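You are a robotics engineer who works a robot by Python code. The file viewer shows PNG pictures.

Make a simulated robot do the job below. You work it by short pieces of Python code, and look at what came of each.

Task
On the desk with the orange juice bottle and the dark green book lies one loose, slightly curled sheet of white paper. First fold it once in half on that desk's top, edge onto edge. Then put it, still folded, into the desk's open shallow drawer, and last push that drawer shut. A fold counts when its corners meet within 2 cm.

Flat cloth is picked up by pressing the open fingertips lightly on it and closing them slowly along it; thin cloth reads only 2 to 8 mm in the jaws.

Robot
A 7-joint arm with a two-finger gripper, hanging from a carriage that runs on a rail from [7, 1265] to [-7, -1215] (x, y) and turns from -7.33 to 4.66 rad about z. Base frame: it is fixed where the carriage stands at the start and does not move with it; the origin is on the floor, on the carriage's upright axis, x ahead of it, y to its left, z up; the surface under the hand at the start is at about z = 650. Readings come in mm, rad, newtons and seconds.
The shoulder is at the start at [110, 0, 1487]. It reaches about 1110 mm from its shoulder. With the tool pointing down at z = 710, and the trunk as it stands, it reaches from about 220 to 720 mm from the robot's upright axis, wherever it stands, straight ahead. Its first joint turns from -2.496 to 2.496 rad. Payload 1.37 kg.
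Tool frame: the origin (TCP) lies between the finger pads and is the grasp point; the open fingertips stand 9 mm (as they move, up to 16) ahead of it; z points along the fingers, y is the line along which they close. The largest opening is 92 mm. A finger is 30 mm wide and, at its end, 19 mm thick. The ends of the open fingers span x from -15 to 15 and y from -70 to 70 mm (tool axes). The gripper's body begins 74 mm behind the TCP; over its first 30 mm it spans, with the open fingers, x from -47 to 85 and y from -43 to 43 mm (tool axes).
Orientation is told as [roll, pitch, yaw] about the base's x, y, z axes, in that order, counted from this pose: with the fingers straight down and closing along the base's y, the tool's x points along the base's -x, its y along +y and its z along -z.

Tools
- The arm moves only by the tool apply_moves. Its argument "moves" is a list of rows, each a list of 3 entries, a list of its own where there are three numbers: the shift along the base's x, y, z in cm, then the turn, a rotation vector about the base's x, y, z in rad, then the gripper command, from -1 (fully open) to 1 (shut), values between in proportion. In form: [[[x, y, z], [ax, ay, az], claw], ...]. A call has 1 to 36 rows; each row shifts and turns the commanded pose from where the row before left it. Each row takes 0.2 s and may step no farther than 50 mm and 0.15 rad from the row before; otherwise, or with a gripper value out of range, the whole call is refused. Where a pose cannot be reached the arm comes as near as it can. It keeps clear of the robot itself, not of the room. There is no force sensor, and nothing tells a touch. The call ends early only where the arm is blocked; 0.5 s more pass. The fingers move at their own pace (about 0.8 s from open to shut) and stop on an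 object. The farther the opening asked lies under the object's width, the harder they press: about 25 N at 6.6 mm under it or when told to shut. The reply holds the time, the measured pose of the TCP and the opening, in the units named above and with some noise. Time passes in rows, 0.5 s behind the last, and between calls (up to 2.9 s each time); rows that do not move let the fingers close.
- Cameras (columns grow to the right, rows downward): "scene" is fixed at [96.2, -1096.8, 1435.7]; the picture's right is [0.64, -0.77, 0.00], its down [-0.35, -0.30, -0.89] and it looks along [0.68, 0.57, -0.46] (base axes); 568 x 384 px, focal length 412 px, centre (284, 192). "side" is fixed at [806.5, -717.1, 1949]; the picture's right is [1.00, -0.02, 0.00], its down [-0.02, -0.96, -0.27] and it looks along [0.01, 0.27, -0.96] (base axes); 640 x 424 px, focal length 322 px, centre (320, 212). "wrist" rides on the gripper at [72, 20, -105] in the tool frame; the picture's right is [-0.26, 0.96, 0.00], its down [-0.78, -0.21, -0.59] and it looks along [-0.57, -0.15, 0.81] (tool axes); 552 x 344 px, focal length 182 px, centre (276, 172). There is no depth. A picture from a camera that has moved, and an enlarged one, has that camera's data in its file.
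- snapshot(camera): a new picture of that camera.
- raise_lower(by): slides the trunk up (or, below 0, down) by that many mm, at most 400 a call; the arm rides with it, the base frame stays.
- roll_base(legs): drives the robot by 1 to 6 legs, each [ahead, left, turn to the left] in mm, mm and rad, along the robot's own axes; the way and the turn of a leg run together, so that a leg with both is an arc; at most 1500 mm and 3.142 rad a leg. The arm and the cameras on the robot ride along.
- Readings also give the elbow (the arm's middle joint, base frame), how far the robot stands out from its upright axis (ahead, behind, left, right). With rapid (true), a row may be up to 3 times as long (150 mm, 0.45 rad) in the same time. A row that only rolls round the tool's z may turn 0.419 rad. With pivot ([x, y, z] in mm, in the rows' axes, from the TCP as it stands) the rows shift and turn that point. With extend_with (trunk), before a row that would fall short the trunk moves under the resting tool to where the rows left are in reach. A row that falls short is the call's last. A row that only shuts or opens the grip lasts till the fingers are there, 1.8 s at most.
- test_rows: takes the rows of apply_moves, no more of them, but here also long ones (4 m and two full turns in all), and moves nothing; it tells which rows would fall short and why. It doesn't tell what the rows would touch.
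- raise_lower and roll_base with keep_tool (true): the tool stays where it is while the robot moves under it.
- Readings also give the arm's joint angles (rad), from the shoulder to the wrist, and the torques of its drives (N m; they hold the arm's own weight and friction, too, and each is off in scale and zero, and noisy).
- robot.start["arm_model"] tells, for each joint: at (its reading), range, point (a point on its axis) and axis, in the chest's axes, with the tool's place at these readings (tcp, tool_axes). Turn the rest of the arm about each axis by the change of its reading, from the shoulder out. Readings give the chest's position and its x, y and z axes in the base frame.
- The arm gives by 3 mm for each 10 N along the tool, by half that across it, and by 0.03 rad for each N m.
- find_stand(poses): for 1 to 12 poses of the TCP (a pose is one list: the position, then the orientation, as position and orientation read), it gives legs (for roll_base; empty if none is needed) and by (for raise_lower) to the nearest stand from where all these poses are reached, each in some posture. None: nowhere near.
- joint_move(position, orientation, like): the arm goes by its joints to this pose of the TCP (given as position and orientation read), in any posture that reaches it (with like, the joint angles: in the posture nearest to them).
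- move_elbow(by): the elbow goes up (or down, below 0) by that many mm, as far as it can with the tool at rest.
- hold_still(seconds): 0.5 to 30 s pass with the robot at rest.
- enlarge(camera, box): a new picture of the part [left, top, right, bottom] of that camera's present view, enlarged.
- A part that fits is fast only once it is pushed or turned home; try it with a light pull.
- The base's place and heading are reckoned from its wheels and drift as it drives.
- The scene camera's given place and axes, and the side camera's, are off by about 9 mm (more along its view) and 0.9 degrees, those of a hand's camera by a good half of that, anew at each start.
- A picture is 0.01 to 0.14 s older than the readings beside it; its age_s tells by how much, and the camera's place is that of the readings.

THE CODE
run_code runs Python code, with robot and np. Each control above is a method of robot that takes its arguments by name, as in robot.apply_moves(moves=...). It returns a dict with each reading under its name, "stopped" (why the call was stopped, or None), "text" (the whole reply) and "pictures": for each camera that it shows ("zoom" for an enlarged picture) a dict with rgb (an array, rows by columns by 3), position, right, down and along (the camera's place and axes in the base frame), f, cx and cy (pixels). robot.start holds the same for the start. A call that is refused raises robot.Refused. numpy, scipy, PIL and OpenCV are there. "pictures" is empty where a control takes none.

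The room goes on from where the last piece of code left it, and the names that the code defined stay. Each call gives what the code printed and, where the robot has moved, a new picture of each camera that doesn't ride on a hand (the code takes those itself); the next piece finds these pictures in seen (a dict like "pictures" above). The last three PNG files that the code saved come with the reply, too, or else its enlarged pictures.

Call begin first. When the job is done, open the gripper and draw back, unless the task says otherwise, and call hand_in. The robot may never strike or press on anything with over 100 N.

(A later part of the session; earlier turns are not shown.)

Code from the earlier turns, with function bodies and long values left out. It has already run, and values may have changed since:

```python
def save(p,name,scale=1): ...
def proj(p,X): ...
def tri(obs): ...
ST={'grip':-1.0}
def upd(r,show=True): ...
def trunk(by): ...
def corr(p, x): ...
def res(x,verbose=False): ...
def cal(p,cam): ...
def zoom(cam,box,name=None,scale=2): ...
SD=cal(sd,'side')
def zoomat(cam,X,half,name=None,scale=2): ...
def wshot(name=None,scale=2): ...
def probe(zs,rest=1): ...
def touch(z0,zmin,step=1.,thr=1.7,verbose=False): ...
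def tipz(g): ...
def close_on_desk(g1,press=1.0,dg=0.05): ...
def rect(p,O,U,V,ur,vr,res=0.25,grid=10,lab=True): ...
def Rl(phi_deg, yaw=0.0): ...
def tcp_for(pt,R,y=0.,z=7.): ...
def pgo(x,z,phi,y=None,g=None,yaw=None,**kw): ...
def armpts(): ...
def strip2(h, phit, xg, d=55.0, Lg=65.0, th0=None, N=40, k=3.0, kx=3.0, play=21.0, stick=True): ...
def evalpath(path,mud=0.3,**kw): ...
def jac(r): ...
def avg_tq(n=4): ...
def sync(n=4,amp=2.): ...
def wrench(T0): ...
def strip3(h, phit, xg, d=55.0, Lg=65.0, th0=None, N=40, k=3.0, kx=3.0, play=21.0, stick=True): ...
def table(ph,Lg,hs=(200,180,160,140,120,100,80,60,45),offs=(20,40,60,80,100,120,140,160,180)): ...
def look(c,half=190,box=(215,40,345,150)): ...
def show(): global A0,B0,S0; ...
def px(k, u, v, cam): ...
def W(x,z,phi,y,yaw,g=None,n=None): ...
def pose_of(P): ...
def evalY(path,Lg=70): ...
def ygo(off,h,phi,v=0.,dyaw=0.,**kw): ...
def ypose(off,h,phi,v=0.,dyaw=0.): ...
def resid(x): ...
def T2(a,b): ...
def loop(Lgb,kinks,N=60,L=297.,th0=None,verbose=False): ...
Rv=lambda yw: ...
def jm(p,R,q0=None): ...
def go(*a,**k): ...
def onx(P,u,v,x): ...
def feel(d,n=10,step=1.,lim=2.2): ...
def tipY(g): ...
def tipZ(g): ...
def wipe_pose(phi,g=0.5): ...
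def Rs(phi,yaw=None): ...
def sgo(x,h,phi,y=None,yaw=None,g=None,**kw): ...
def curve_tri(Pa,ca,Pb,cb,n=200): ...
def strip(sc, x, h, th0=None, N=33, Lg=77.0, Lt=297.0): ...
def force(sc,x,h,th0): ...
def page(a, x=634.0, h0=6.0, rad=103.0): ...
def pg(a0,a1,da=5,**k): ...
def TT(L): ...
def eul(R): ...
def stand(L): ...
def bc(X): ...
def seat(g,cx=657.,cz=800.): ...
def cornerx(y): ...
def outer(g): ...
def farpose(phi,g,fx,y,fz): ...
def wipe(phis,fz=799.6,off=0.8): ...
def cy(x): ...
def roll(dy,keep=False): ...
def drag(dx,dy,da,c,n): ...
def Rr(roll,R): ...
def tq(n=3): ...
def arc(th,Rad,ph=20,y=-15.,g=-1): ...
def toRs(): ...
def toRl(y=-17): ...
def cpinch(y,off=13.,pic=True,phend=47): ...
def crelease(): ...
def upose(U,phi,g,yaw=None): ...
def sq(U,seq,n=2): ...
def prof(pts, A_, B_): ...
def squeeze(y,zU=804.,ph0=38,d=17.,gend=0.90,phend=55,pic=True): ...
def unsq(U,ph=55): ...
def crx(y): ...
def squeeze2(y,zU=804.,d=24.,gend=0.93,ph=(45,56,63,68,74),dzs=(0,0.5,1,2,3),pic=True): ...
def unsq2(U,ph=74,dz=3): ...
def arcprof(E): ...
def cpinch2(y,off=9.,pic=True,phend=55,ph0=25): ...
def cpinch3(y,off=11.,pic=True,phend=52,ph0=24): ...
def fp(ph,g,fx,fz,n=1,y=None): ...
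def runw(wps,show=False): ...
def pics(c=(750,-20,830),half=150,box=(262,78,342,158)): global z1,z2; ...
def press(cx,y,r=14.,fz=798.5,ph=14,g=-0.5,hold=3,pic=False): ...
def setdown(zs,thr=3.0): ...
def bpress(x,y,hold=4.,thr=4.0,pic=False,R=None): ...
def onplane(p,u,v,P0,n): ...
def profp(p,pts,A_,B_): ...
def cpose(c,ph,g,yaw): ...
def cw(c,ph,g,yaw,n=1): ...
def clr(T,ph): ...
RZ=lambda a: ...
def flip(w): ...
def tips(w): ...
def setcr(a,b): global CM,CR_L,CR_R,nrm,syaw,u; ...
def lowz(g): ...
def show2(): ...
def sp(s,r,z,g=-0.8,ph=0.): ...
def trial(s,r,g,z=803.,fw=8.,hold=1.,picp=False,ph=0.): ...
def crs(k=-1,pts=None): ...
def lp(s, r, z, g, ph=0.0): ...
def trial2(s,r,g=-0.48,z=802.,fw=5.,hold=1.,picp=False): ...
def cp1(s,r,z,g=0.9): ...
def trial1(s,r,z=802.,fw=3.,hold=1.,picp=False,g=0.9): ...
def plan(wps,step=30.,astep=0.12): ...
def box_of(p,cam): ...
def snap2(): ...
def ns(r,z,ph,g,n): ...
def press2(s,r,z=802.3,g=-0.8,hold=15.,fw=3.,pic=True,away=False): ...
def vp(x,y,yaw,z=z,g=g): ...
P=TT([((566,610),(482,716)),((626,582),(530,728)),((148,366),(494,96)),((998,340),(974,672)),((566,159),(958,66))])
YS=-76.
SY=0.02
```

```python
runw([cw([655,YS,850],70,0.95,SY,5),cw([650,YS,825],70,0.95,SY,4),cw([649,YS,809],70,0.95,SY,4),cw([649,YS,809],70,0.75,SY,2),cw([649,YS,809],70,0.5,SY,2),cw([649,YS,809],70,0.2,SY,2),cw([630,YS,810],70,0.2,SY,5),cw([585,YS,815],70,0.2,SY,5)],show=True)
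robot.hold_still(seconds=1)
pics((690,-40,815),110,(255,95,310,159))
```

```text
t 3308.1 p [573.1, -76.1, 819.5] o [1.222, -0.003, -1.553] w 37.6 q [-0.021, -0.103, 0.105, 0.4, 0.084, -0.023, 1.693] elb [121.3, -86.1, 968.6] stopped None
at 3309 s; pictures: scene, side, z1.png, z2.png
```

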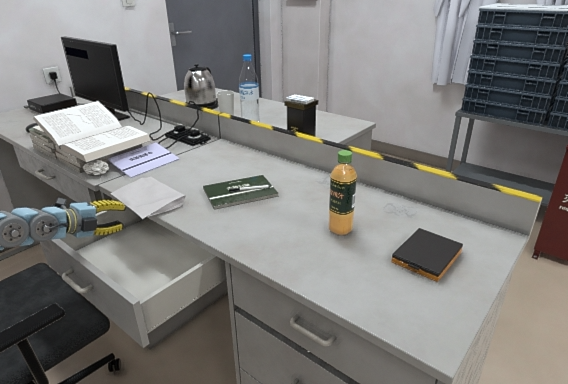

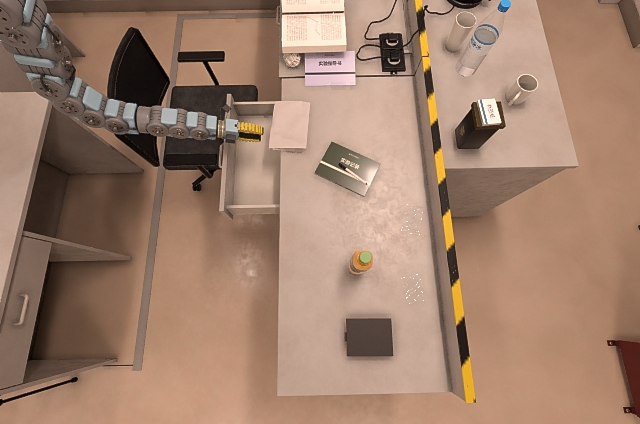

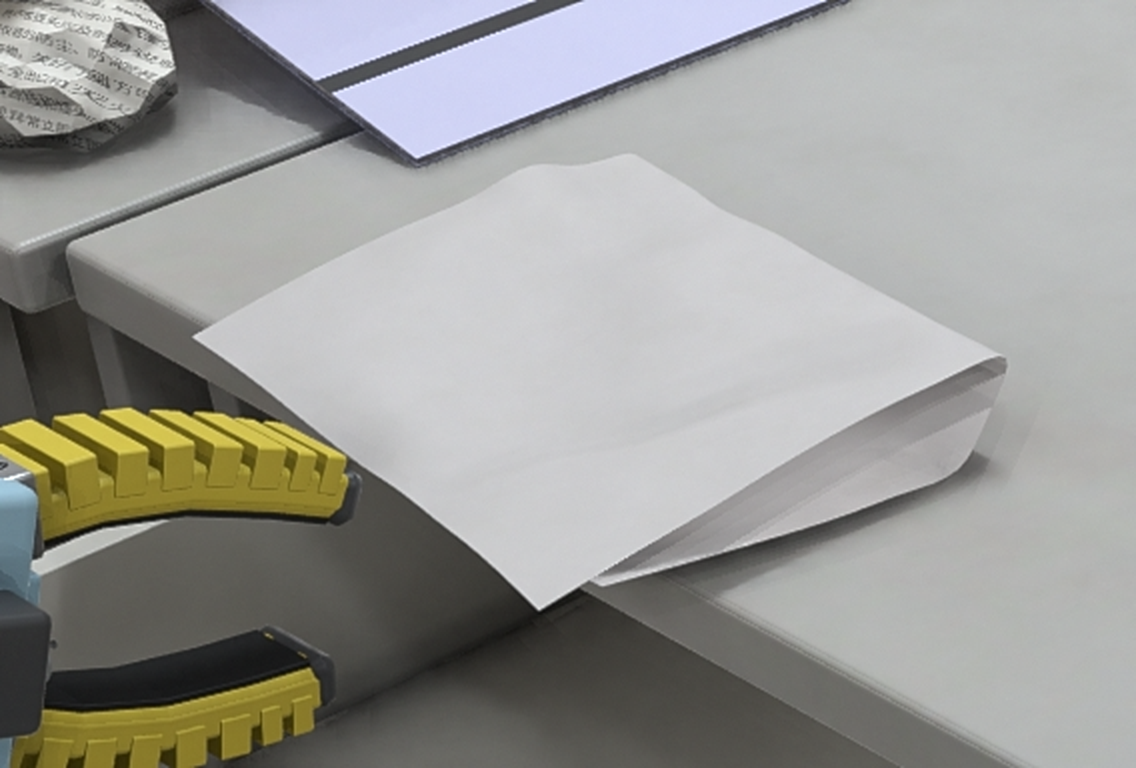

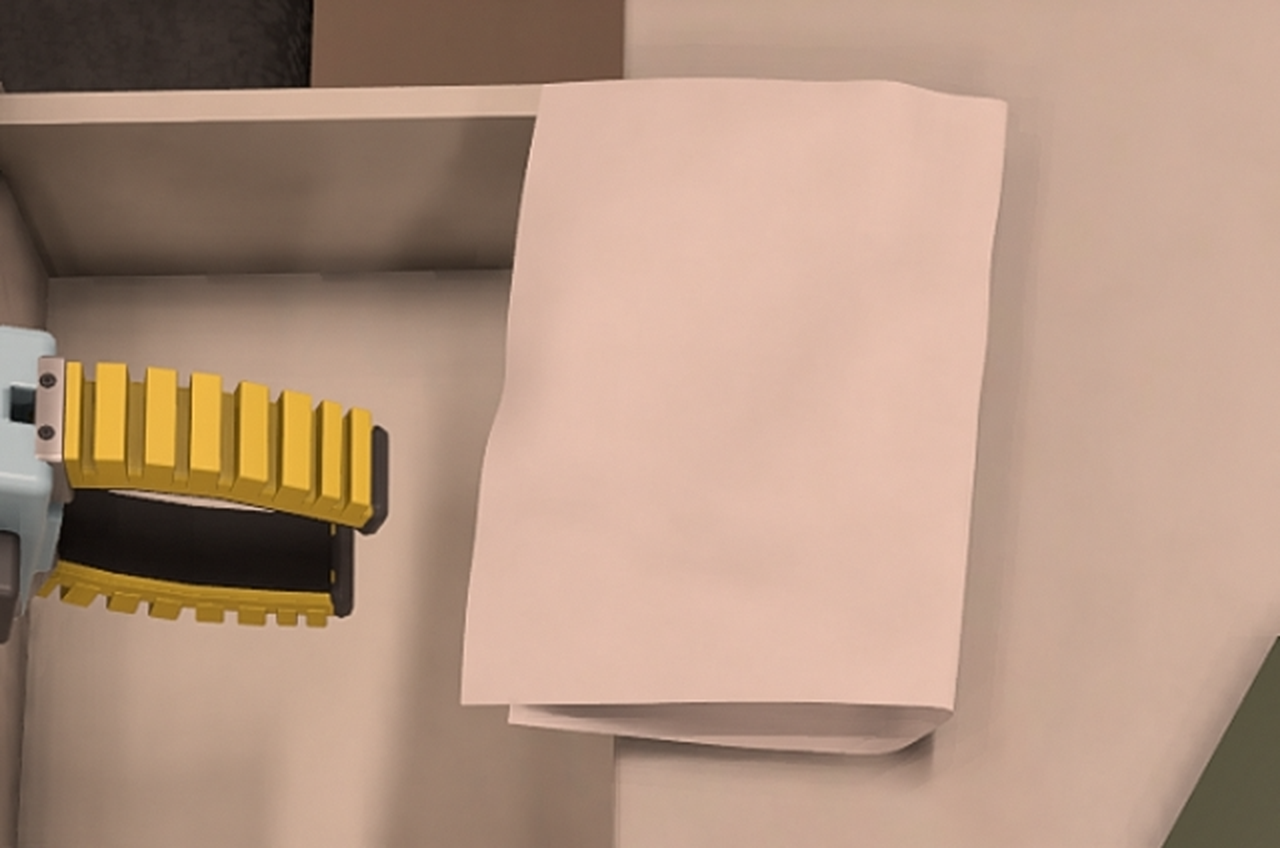

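```python
def egrip(x,y,yaw,z=810.,gf=0.95):
    return [cw([x-22,y,z+1],70,0.2,yaw,4),cw([x,y,z],70,0.2,yaw,5),cw([x,y,z],70,0.5,yaw,2),cw([x,y,z],70,0.75,yaw,2),cw([x,y,z],70,gf,yaw,1),cw([x,y,z],70,gf,yaw,3)]
def erel(x,y,yaw,z=810.):
    return [cw([x,y,z],70,0.75,yaw,2),cw([x,y,z],70,0.5,yaw,2),cw([x,y,z],70,0.2,yaw,2)]
runw([cw([595,-38,812],70,0.2,-0.09,4)]+egrip(652,-38,-0.09,809))
runw([cw([642,-40,809],70,0.95,0.,6)]+erel(642,-40,0.,809)+[cw([610,-40,811],70,0.2,0.,5),cw([605,-16,812],70,0.2,0.,3)])
robot.hold_still(seconds=2)
look((680,-42,815),110,(250,97,320,157))
YS=-16.; SY=0.
runw(egrip(653,YS,SY,811),show=True)
look((680,-42,815),110,(250,97,320,157))
runw([cw([655,YS,828],70,0.95,SY,4),cw([665,YS,890],70,0.95,SY,8)],show=True)
look((700,-42,850),110,(250,87,325,152)); show()
```

```text
t 3324.5 p [646.1, -15.6, 812.8] o [1.222, -0.001, -1.575] w 3.3 q [0.026, -0.033, -0.051, 0.346, -0.024, -0.021, 1.491] elb [194.0, -14.4, 965.1] stopped None
t 3327.3 p [657.3, -14.8, 892.2] o [1.218, 0.0, -1.573] w 3.3 q [-0.017, -0.051, -0.044, 0.438, -0.093, -0.126, 1.576] elb [192.0, -14.5, 983.8] stopped None
at 3328 s; pictures: scene, side, a.png, b.png, c.png
```

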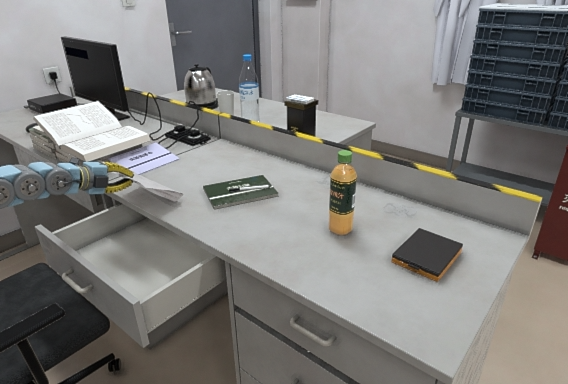

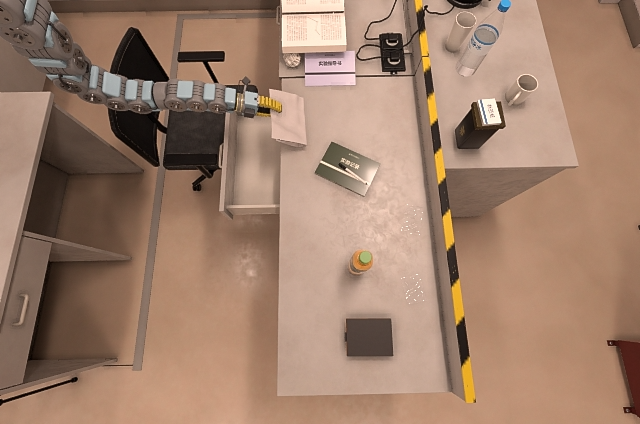

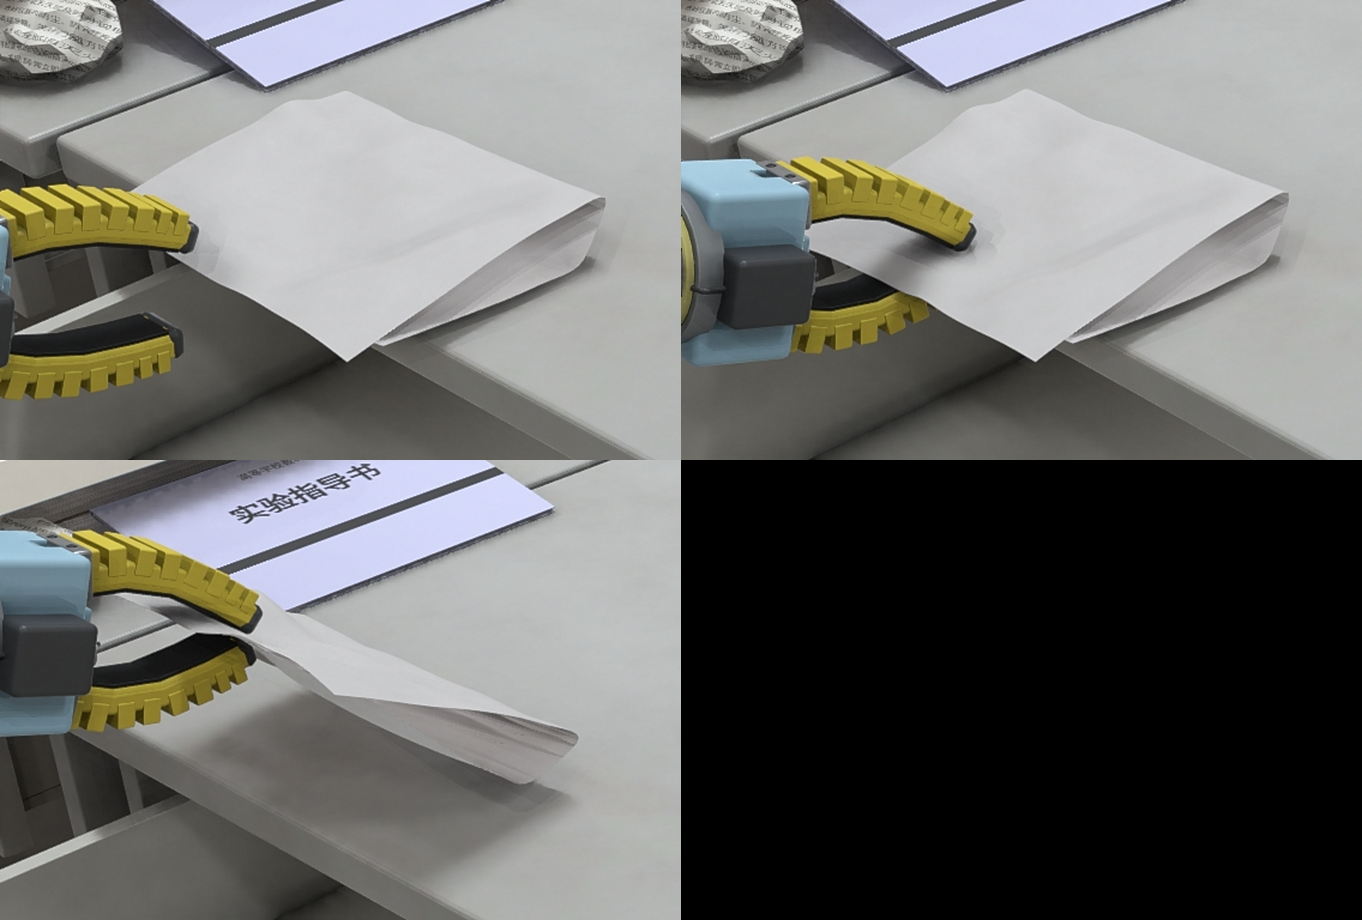

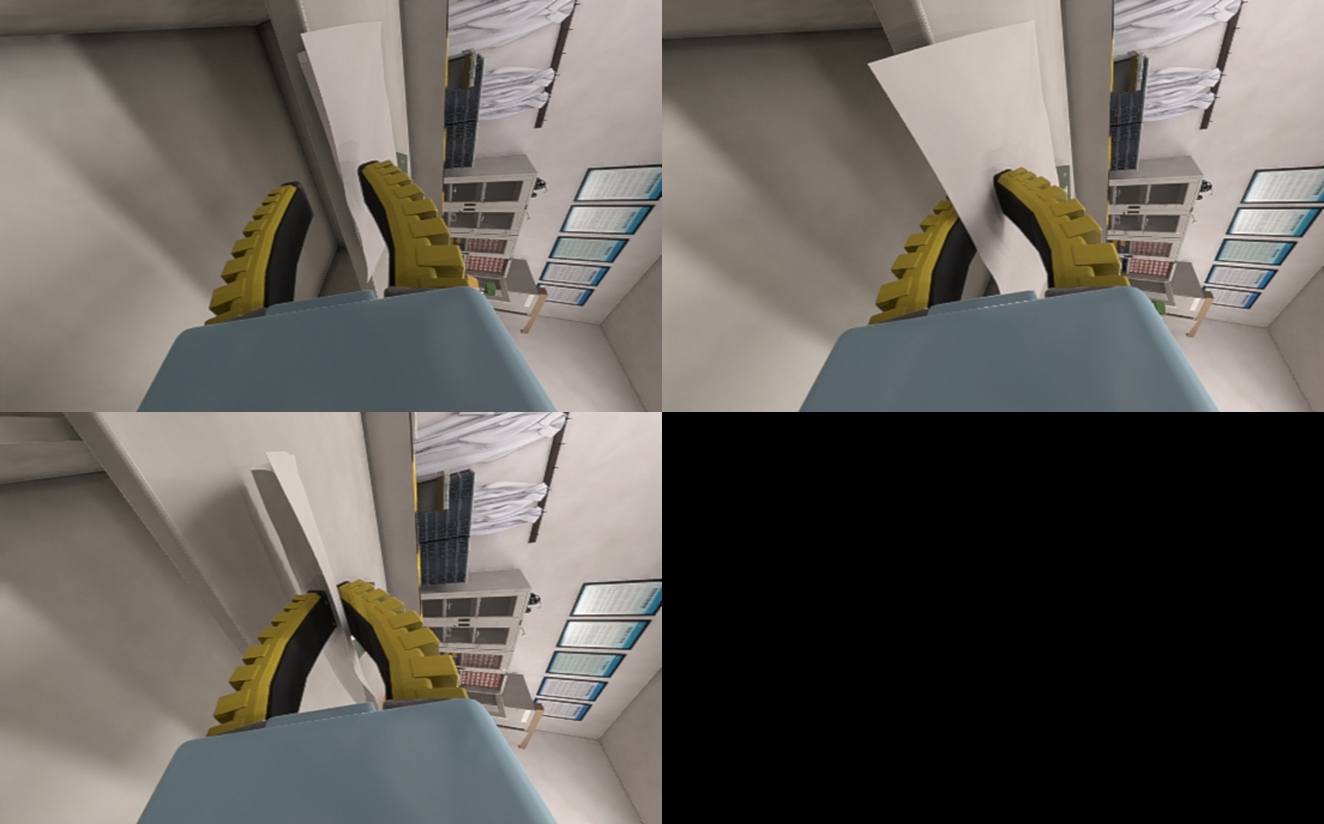

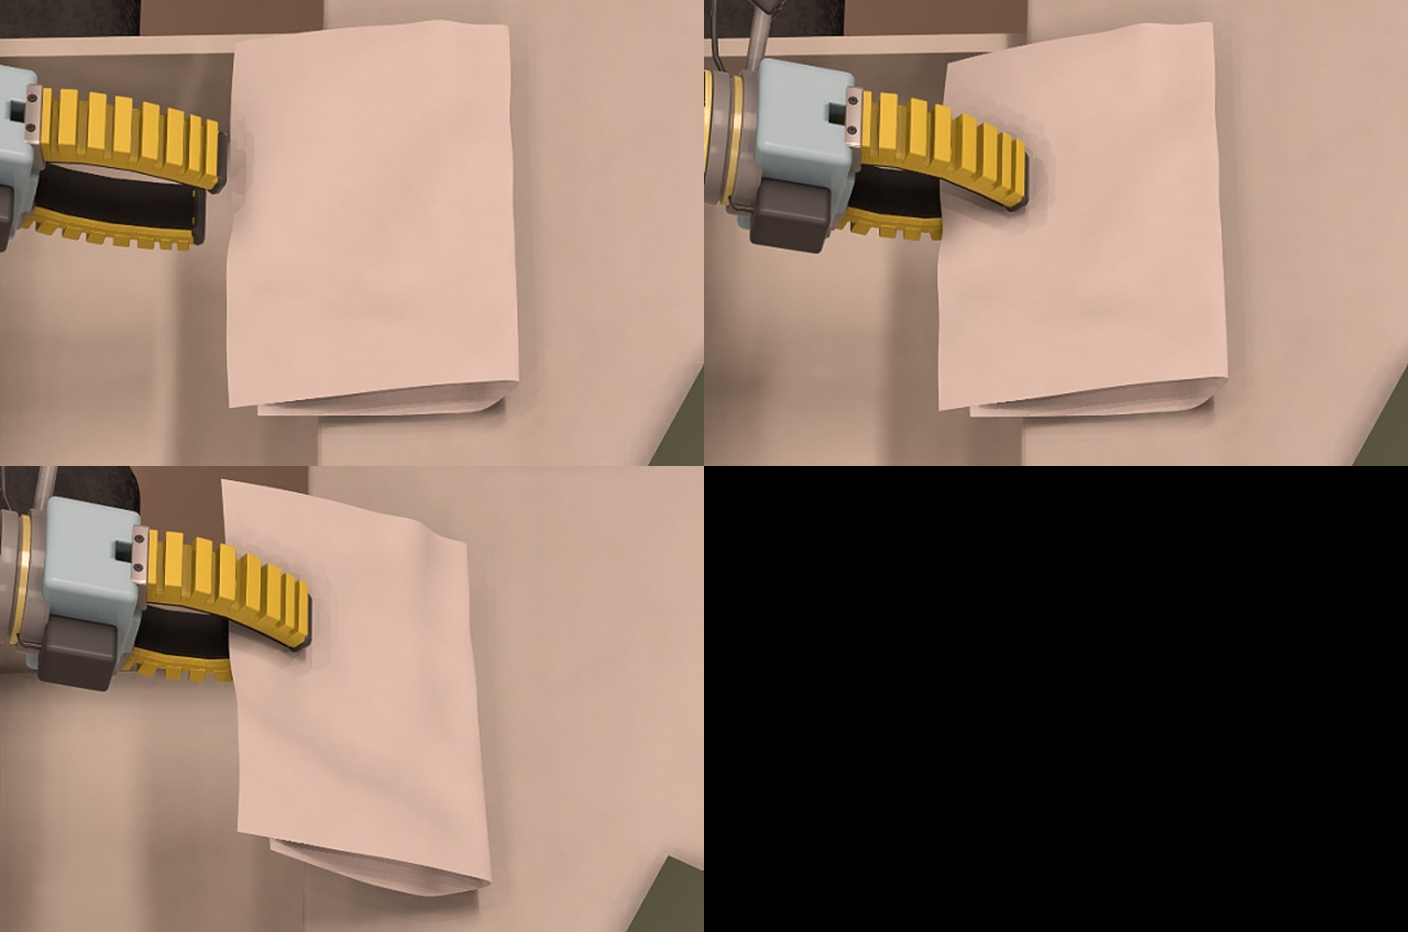

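```python
z1=zoomat('scene',[655,-135,890],45); c=proj(SD,[655,-135,890]); z2=zoom('side',(c[0]-16,c[1]-10.6,c[0]+16,c[1]+10.6))
def enh(p):
    q=dict(p); x=p['rgb'].astype(float); lo,hi=np.percentile(x,2),np.percentile(x,99.8); q['rgb']=np.clip((x-lo)/(hi-lo)*255,0,255).astype(np.uint8); return q
save(enh(z1),'z1.png',2); save(enh(z2),'z2.png',2)
```

```text
at 3328 s; pictures: z1.png, z2.png
```

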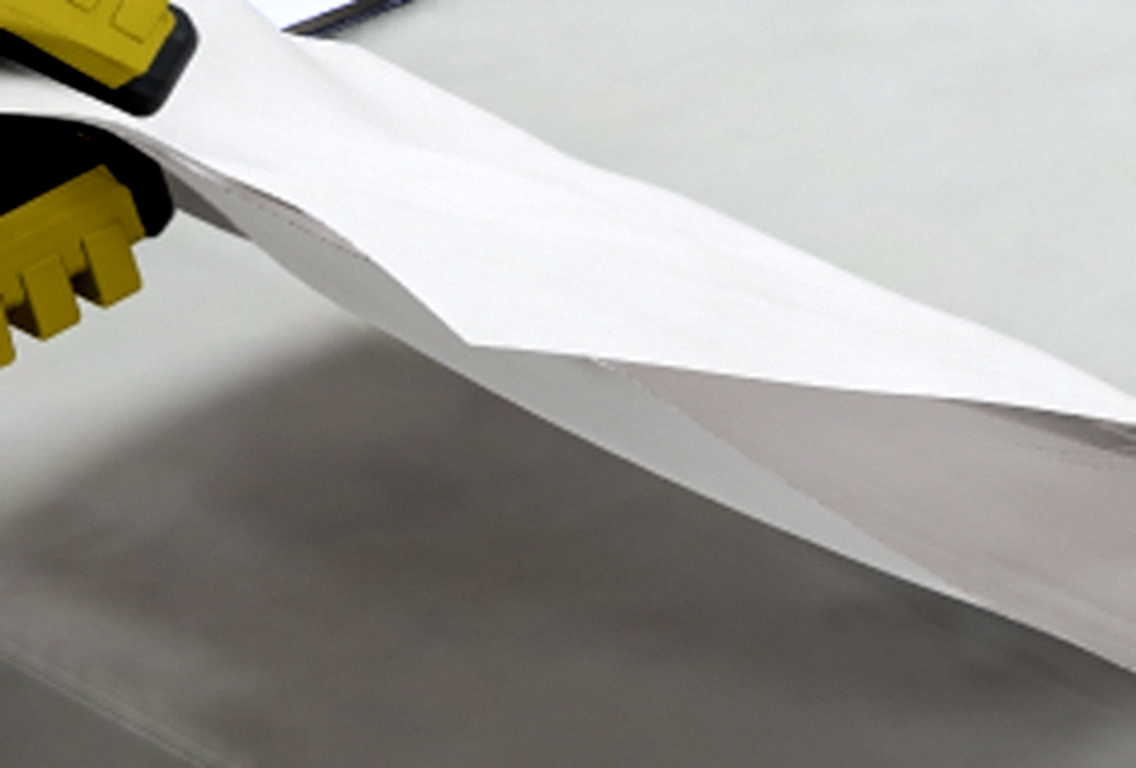

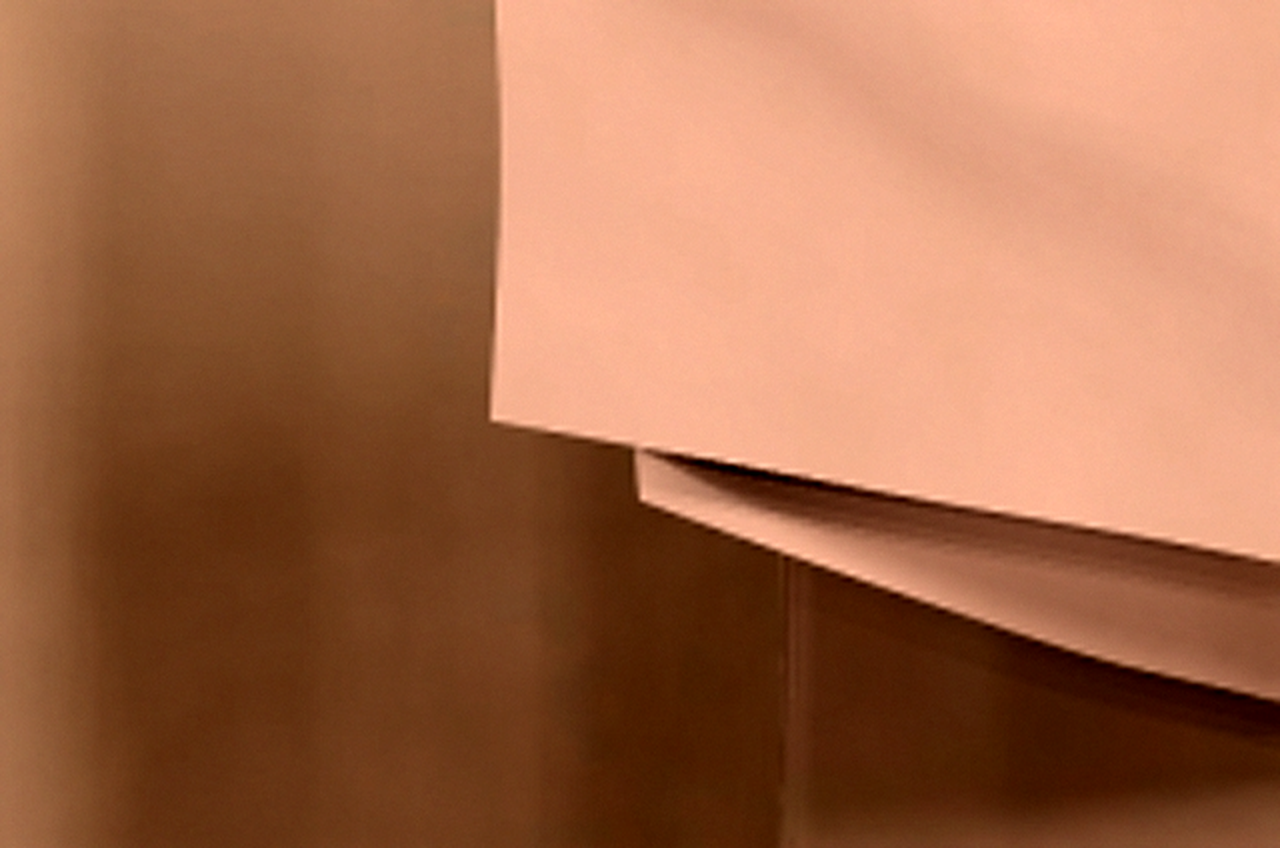

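```python
P=TT([((472,344),(491,420)),((624,366),(641,500))]); print(np.linalg.norm(P[0]-P[1]),P[0]-P[1])
a,b=A0[2],S0[2]
for pa,pb in [((578,738-460),(492,883-466)),((525,783-460),(435,897-466))]:
    print(tri([(a,pa[0]/1.2,pa[1]/1.2),(b,pb[0]/1.1,pb[1]/1.1)]))
```

```text
[[ 640.2 -141.3  903.3    0.2]
 [ 655.8 -147.3  895.8    1. ]]
18.319661568926353 [-15.6   6.    7.5]
(array([ 765.3, -133.4,  826.8]), array([0., 0.]))
(array([ 733.2, -134.3,  816.1]), array([1.3, 1.3]))
at 3328 s; pictures: none, as the robot has not moved
```

```python
YD=-55.; G=0.95
runw([cw([640,-25,905],69,G,SY,5),cw([545,YD,905],63,G,SY,12),cw([545,YD,830],59,G,SY,10)],show=True)
look((590,-75,790),140,(215,85,320,165))
r=trunk(-78); print(r['elbow'],r['stopped'])
look((590,-75,790),140,(215,85,320,165)); show()
```

```text
t 3333.4 p [536.5, -55.2, 834.1] o [1.032, -0.002, -1.568] w 3.3 q [0.03, -0.141, 0.051, 0.49, 0.082, -0.166, 1.581] elb [94.1, -55.1, 989.2] stopped None
t 3335.6 p [538.6, -55.5, 834.5] o [1.029, -0.002, -1.569] w 3.3 q [0.066, -0.159, 0.075, 0.572, 0.096, -0.26, 1.614] elb [91.9, -59.9, 935.6] stopped None
[-0.9, -35.4, 1389.3] [-305.0, 276.0]
[91.9, -59.9, 935.6] None
at 3336 s; pictures: scene, side, a.png, b.png, c.png
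```

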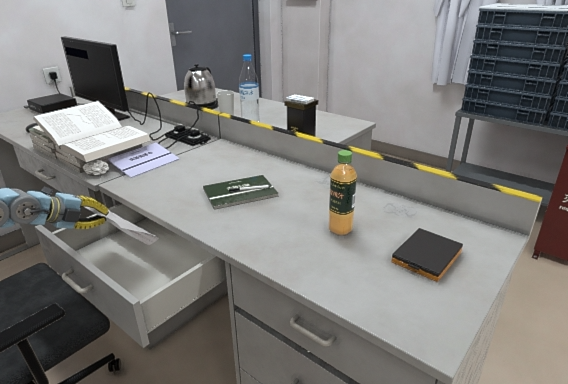

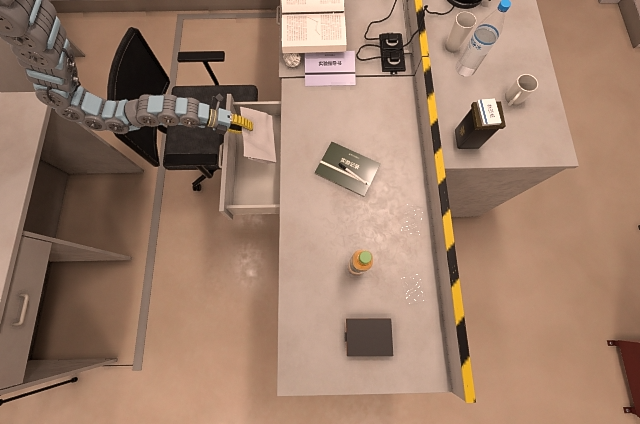

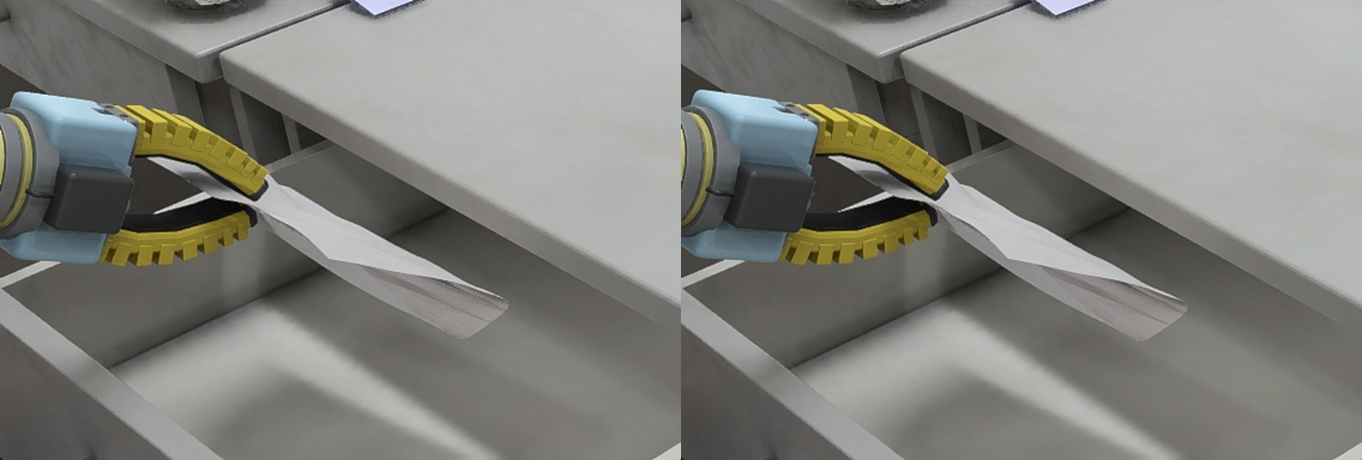

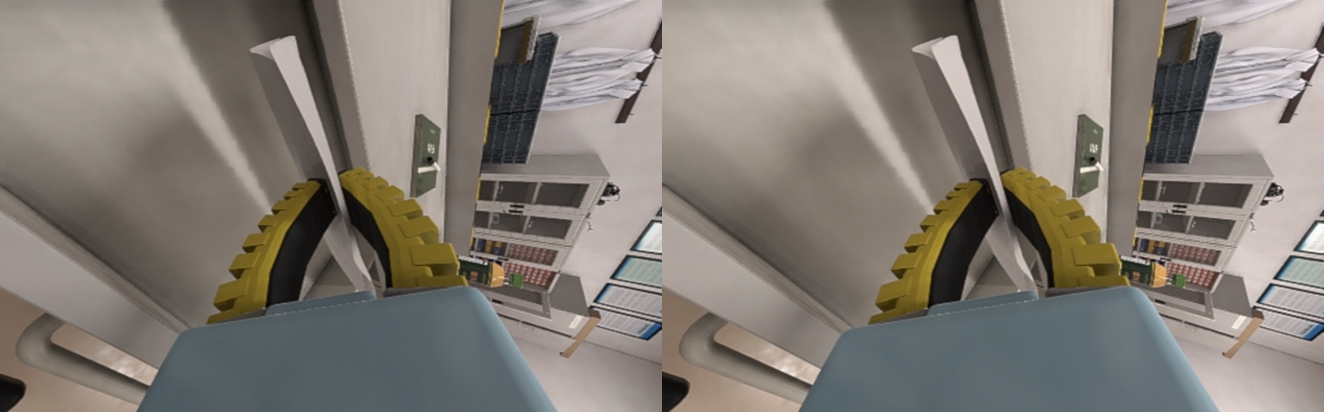

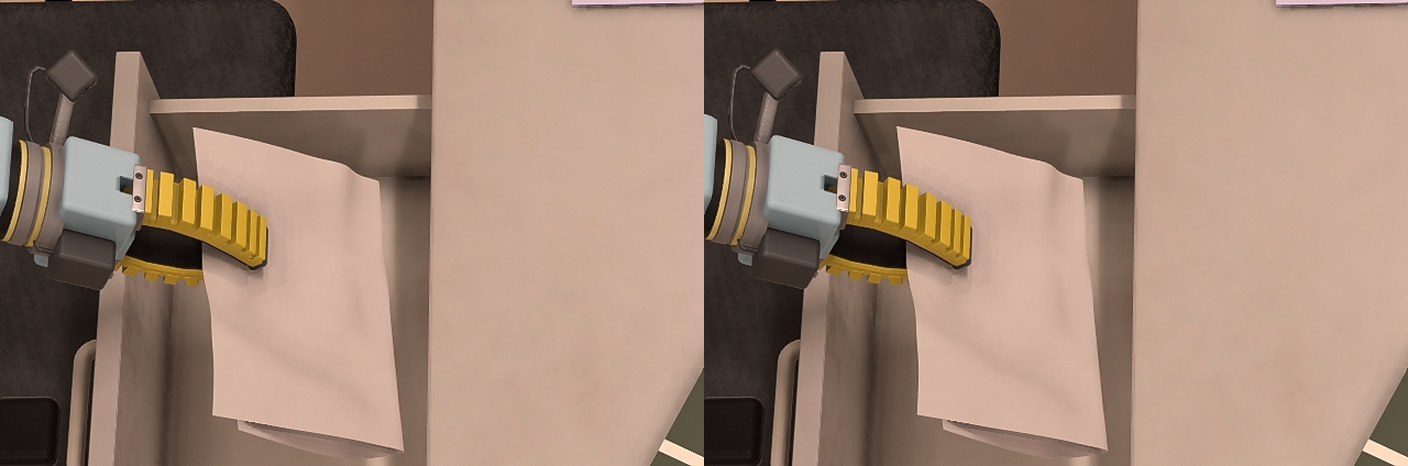

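```python
for T,ph in [((575,800),58),((610,772),57),((643,742),55),((643,715),52),((641,695),49),((640,682),47)]: print(T,ph,clr((T[0],0,T[1]),ph))
runw([cw([575,YD,800],58,G,SY,6)],show=True)
runw([cw([610,YD,772],57,G,SY,6),cw([643,YD,742],55,G,SY,6)],show=True)
look((660,-85,720),120,(230,105,310,180))
runw([cw([643,YD,715],52,G,SY,6),cw([641,YD,695],49,G,SY,5)],show=True)
look((660,-85,700),120,(230,105,310,180)); show()
```

```text
(575, 800) 58 (np.float64(-96.1), np.float64(-95.3))
(610, 772) 57 (np.float64(-93.3), np.float64(-138.2))
(643, 742) 55 (np.float64(-92.4), np.float64(-179.1))
(643, 715) 52 (np.float64(-80.4), np.float64(-190.6))
(641, 695) 49 (np.float64(-73.9), np.float64(-197.8))
(640, 682) 47 (np.float64(-70.5), np.float64(-203.2))
t 3337.4 p [566.6, -54.2, 803.6] o [1.008, -0.002, -1.569] w 3.3 q [0.038, -0.124, 0.059, 0.529, 0.087, -0.244, 1.599] elb [126.3, -59.6, 925.2] stopped None
t 3340.6 p [635.4, -54.1, 746.9] o [0.956, 0.004, -1.569] w 3.3 q [0.002, -0.044, 0.044, 0.431, 0.08, -0.211, 1.581] elb [201.3, -56.3, 907.8] stopped None
t 3343.3 p [632.8, -54.3, 699.8] o [0.85, -0.005, -1.575] w 3.3 q [0.005, -0.021, 0.03, 0.391, 0.059, -0.216, 1.567] elb [218.1, -52.9, 899.8] stopped None
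at 3343 s; pictures: scene, side, a.png, b.png, c.png
```

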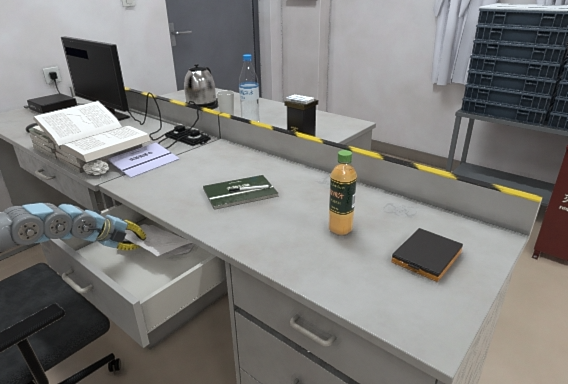

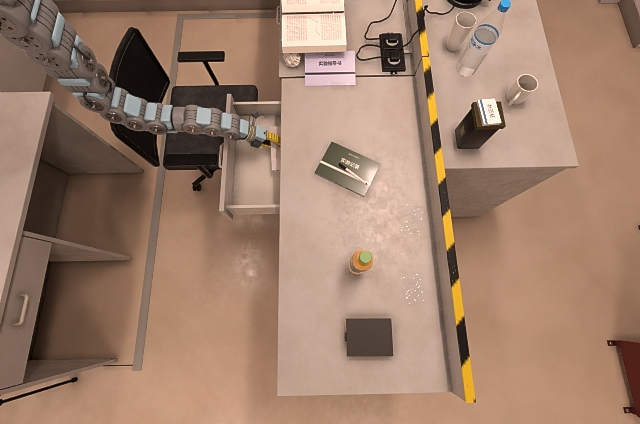

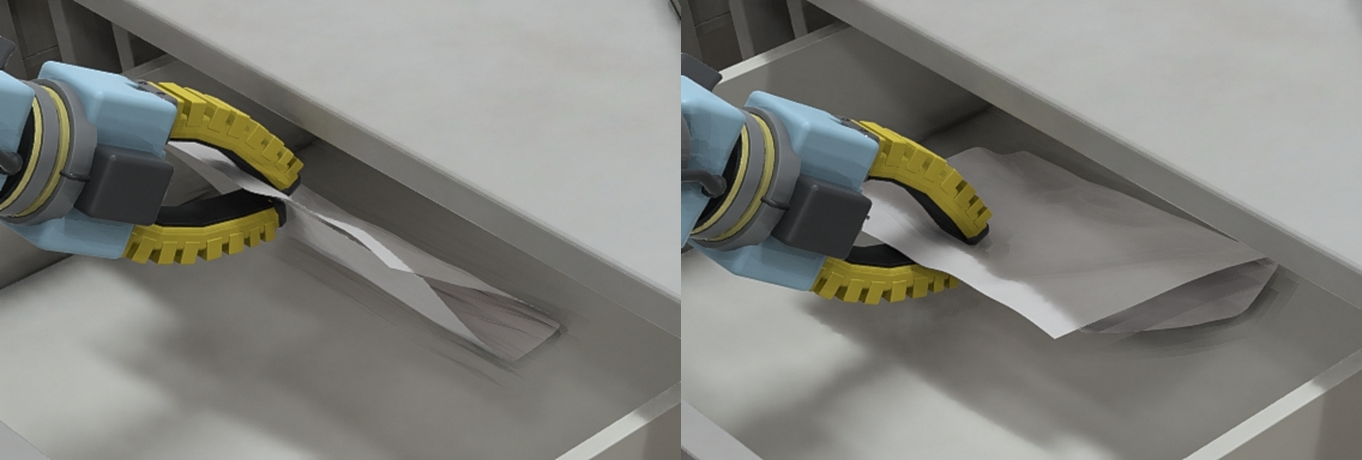

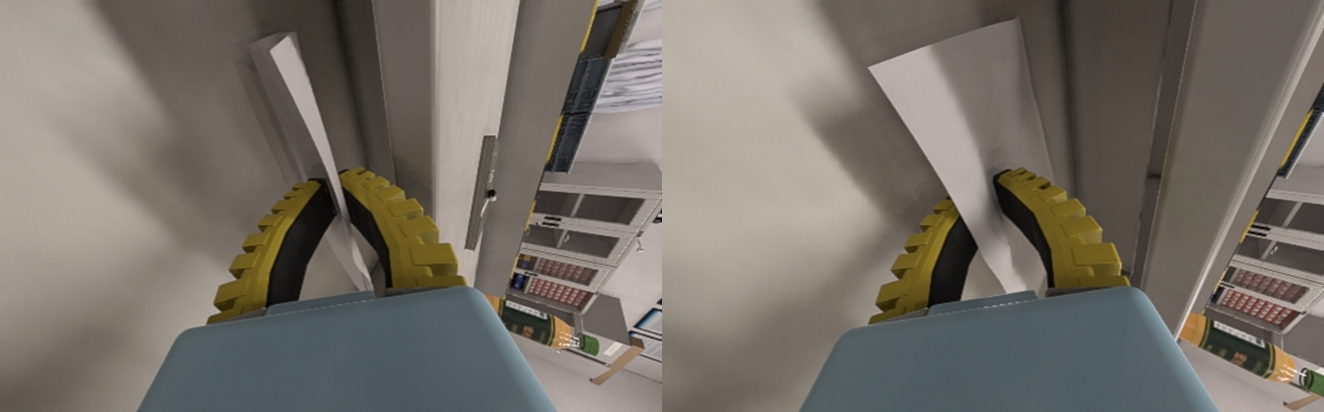

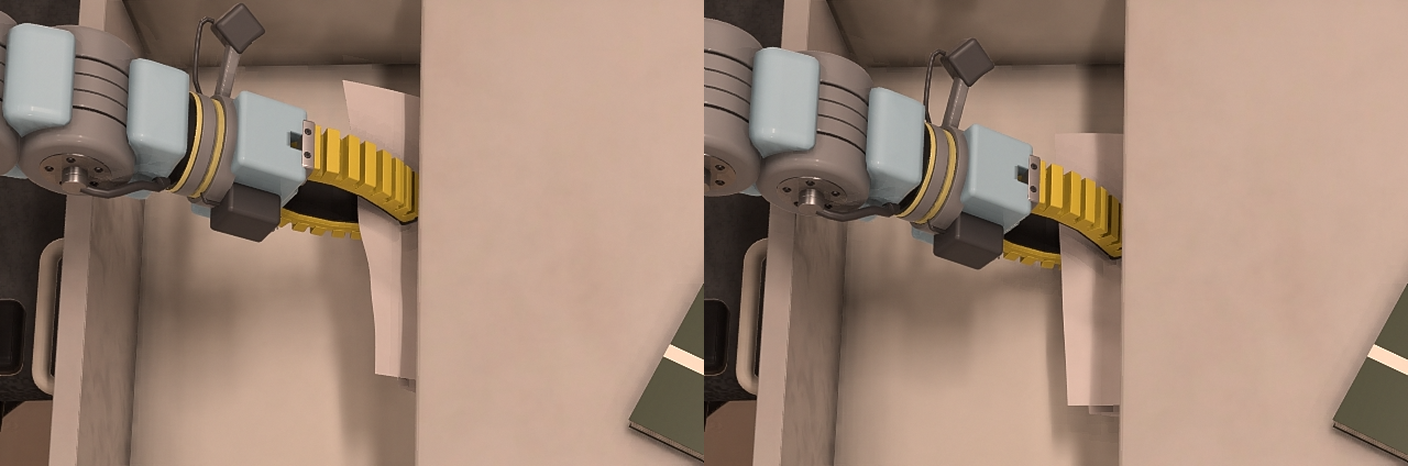

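```python
runw([cw([636,YD,679],47,G,SY,4)],show=True)
runw([cw([636,YD,679],47,0.75,SY,2),cw([636,YD,679],47,0.52,SY,2),cw([636,YD,679],47,0.3,SY,2)],show=True)
look((650,-85,690),120,(230,105,310,180))
runw([cw([622,YD,677],44,0.3,SY,5),cw([605,YD,676],41,0.3,SY,5),cw([588,YD,677],37,0.3,SY,5)],show=True)
print(clr((588,0,677),37),tips(cw([588,YD,677],37,0.3,SY)))
look((650,-85,690),120,(230,105,310,180)); show()
```

```text
t 3344.6 p [628.2, -54.2, 684.5] o [0.817, 0.0, -1.576] w 3.3 q [-0.023, -0.017, 0.049, 0.379, 0.072, -0.216, 1.606] elb [220.9, -59.8, 900.8] stopped None
t 3346.1 p [624.4, -55.3, 689.3] o [0.814, 0.001, -1.57] w 33.0 q [-0.021, -0.023, 0.052, 0.389, 0.086, -0.223, 1.599] elb [217.0, -61.1, 902.2] stopped None
t 3349.6 p [579.5, -55.1, 688.8] o [0.649, 0.0, -1.569] w 33.0 q [0.0, -0.049, 0.051, 0.442, 0.087, -0.323, 1.59] elb [199.2, -55.4, 911.3] stopped None
(np.float64(-60.2), np.float64(-160.6)) [array([602.5, -55. , 688. ]), array([573.5, -55. , 666. ]), array([612.1, -55. , 693. ]), array([565.9, -55. , 658.2])]
at 3350 s; pictures: scene, side, a.png, b.png, c.png
```

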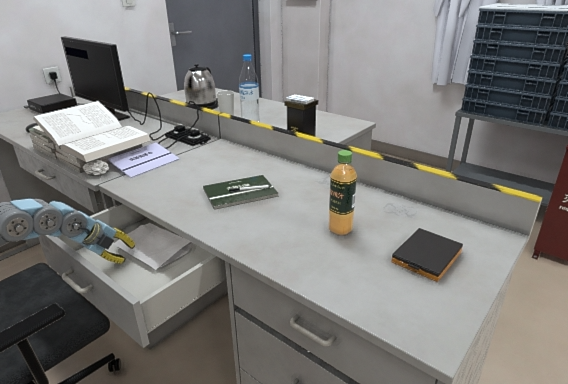

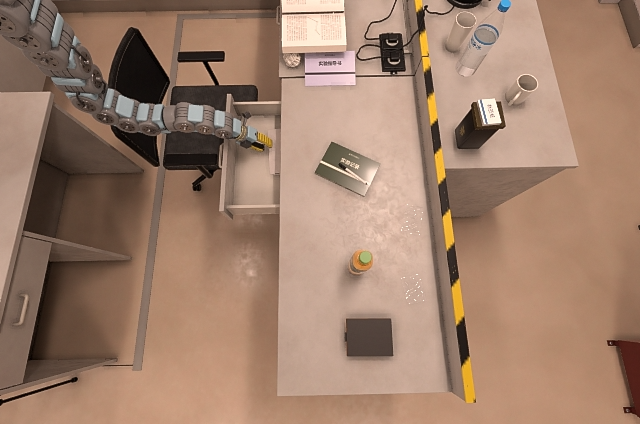

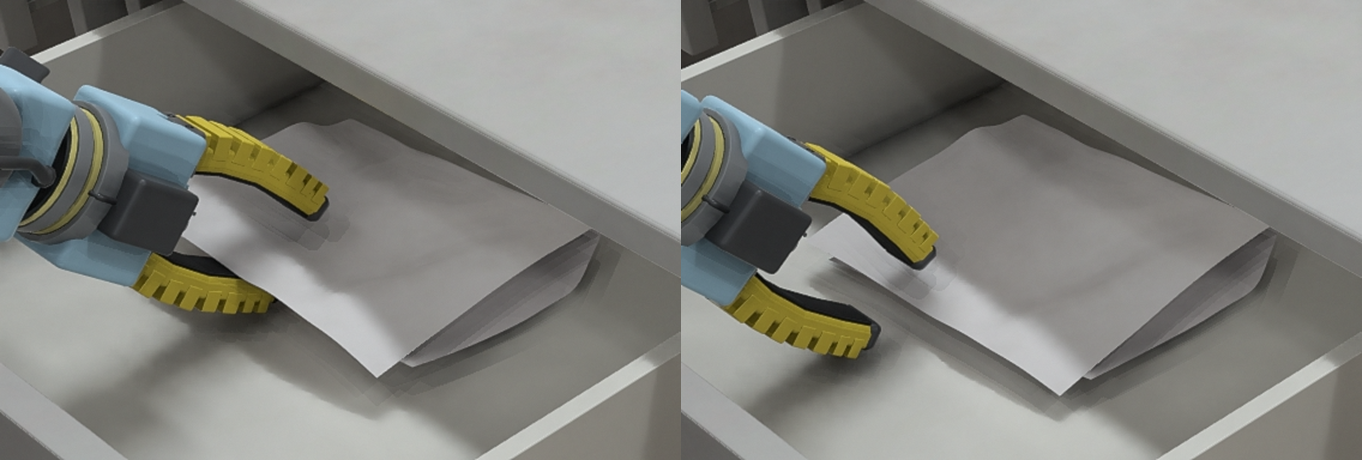

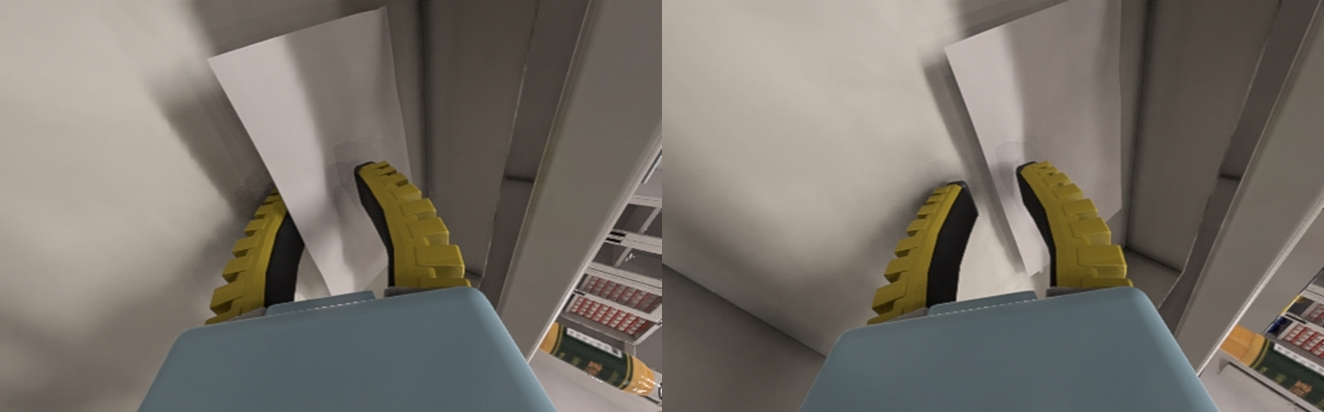

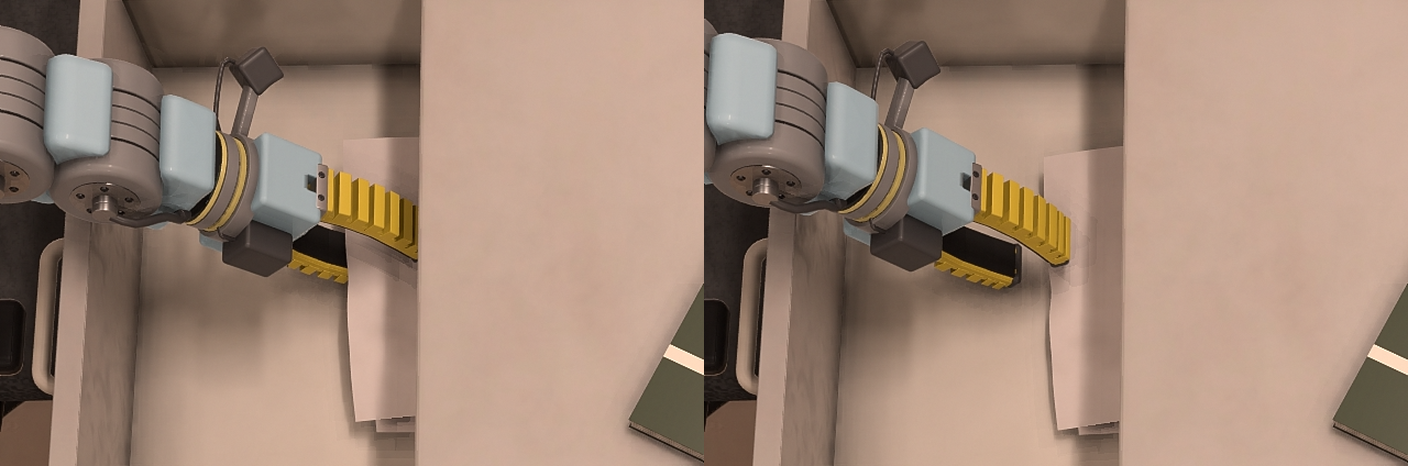

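```python
runw([cw([580,YD,700],37,0.3,SY,4),cw([565,YD,745],38,0.3,SY,5)],show=True)
w1=wshot()
runw([cw([555,YD,790],40,0.3,SY,4)])
r=robot.raise_lower(by=75); upd(r); ST['cp']=ST['p'].copy(); ST['cR']=ST['R'].copy(); print(r['chest position'])
z1=zoomat('scene',[640,-85,665],110); z2=zoom('side',(255,122,300,182))
save(enh(z1),'z1.png',2); save(enh(z2),'z2.png',2)
```

```text
t 3351.9 p [556.2, -55.5, 756.8] o [0.662, -0.002, -1.572] w 33.0 q [0.031, -0.086, 0.059, 0.531, 0.098, -0.401, 1.602] elb [175.2, -60.7, 927.5] stopped None
t 3354.6 p [544.4, -54.9, 876.2] o [0.697, -0.002, -1.569] w 33.0 q [0.059, -0.105, 0.065, 0.581, 0.112, -0.436, 1.602] elb [161.3, -62.9, 1014.8] stopped None
[-0.6, -36.6, 1461.1]
at 3355 s; pictures: scene, side, z1.png, z2.png
```

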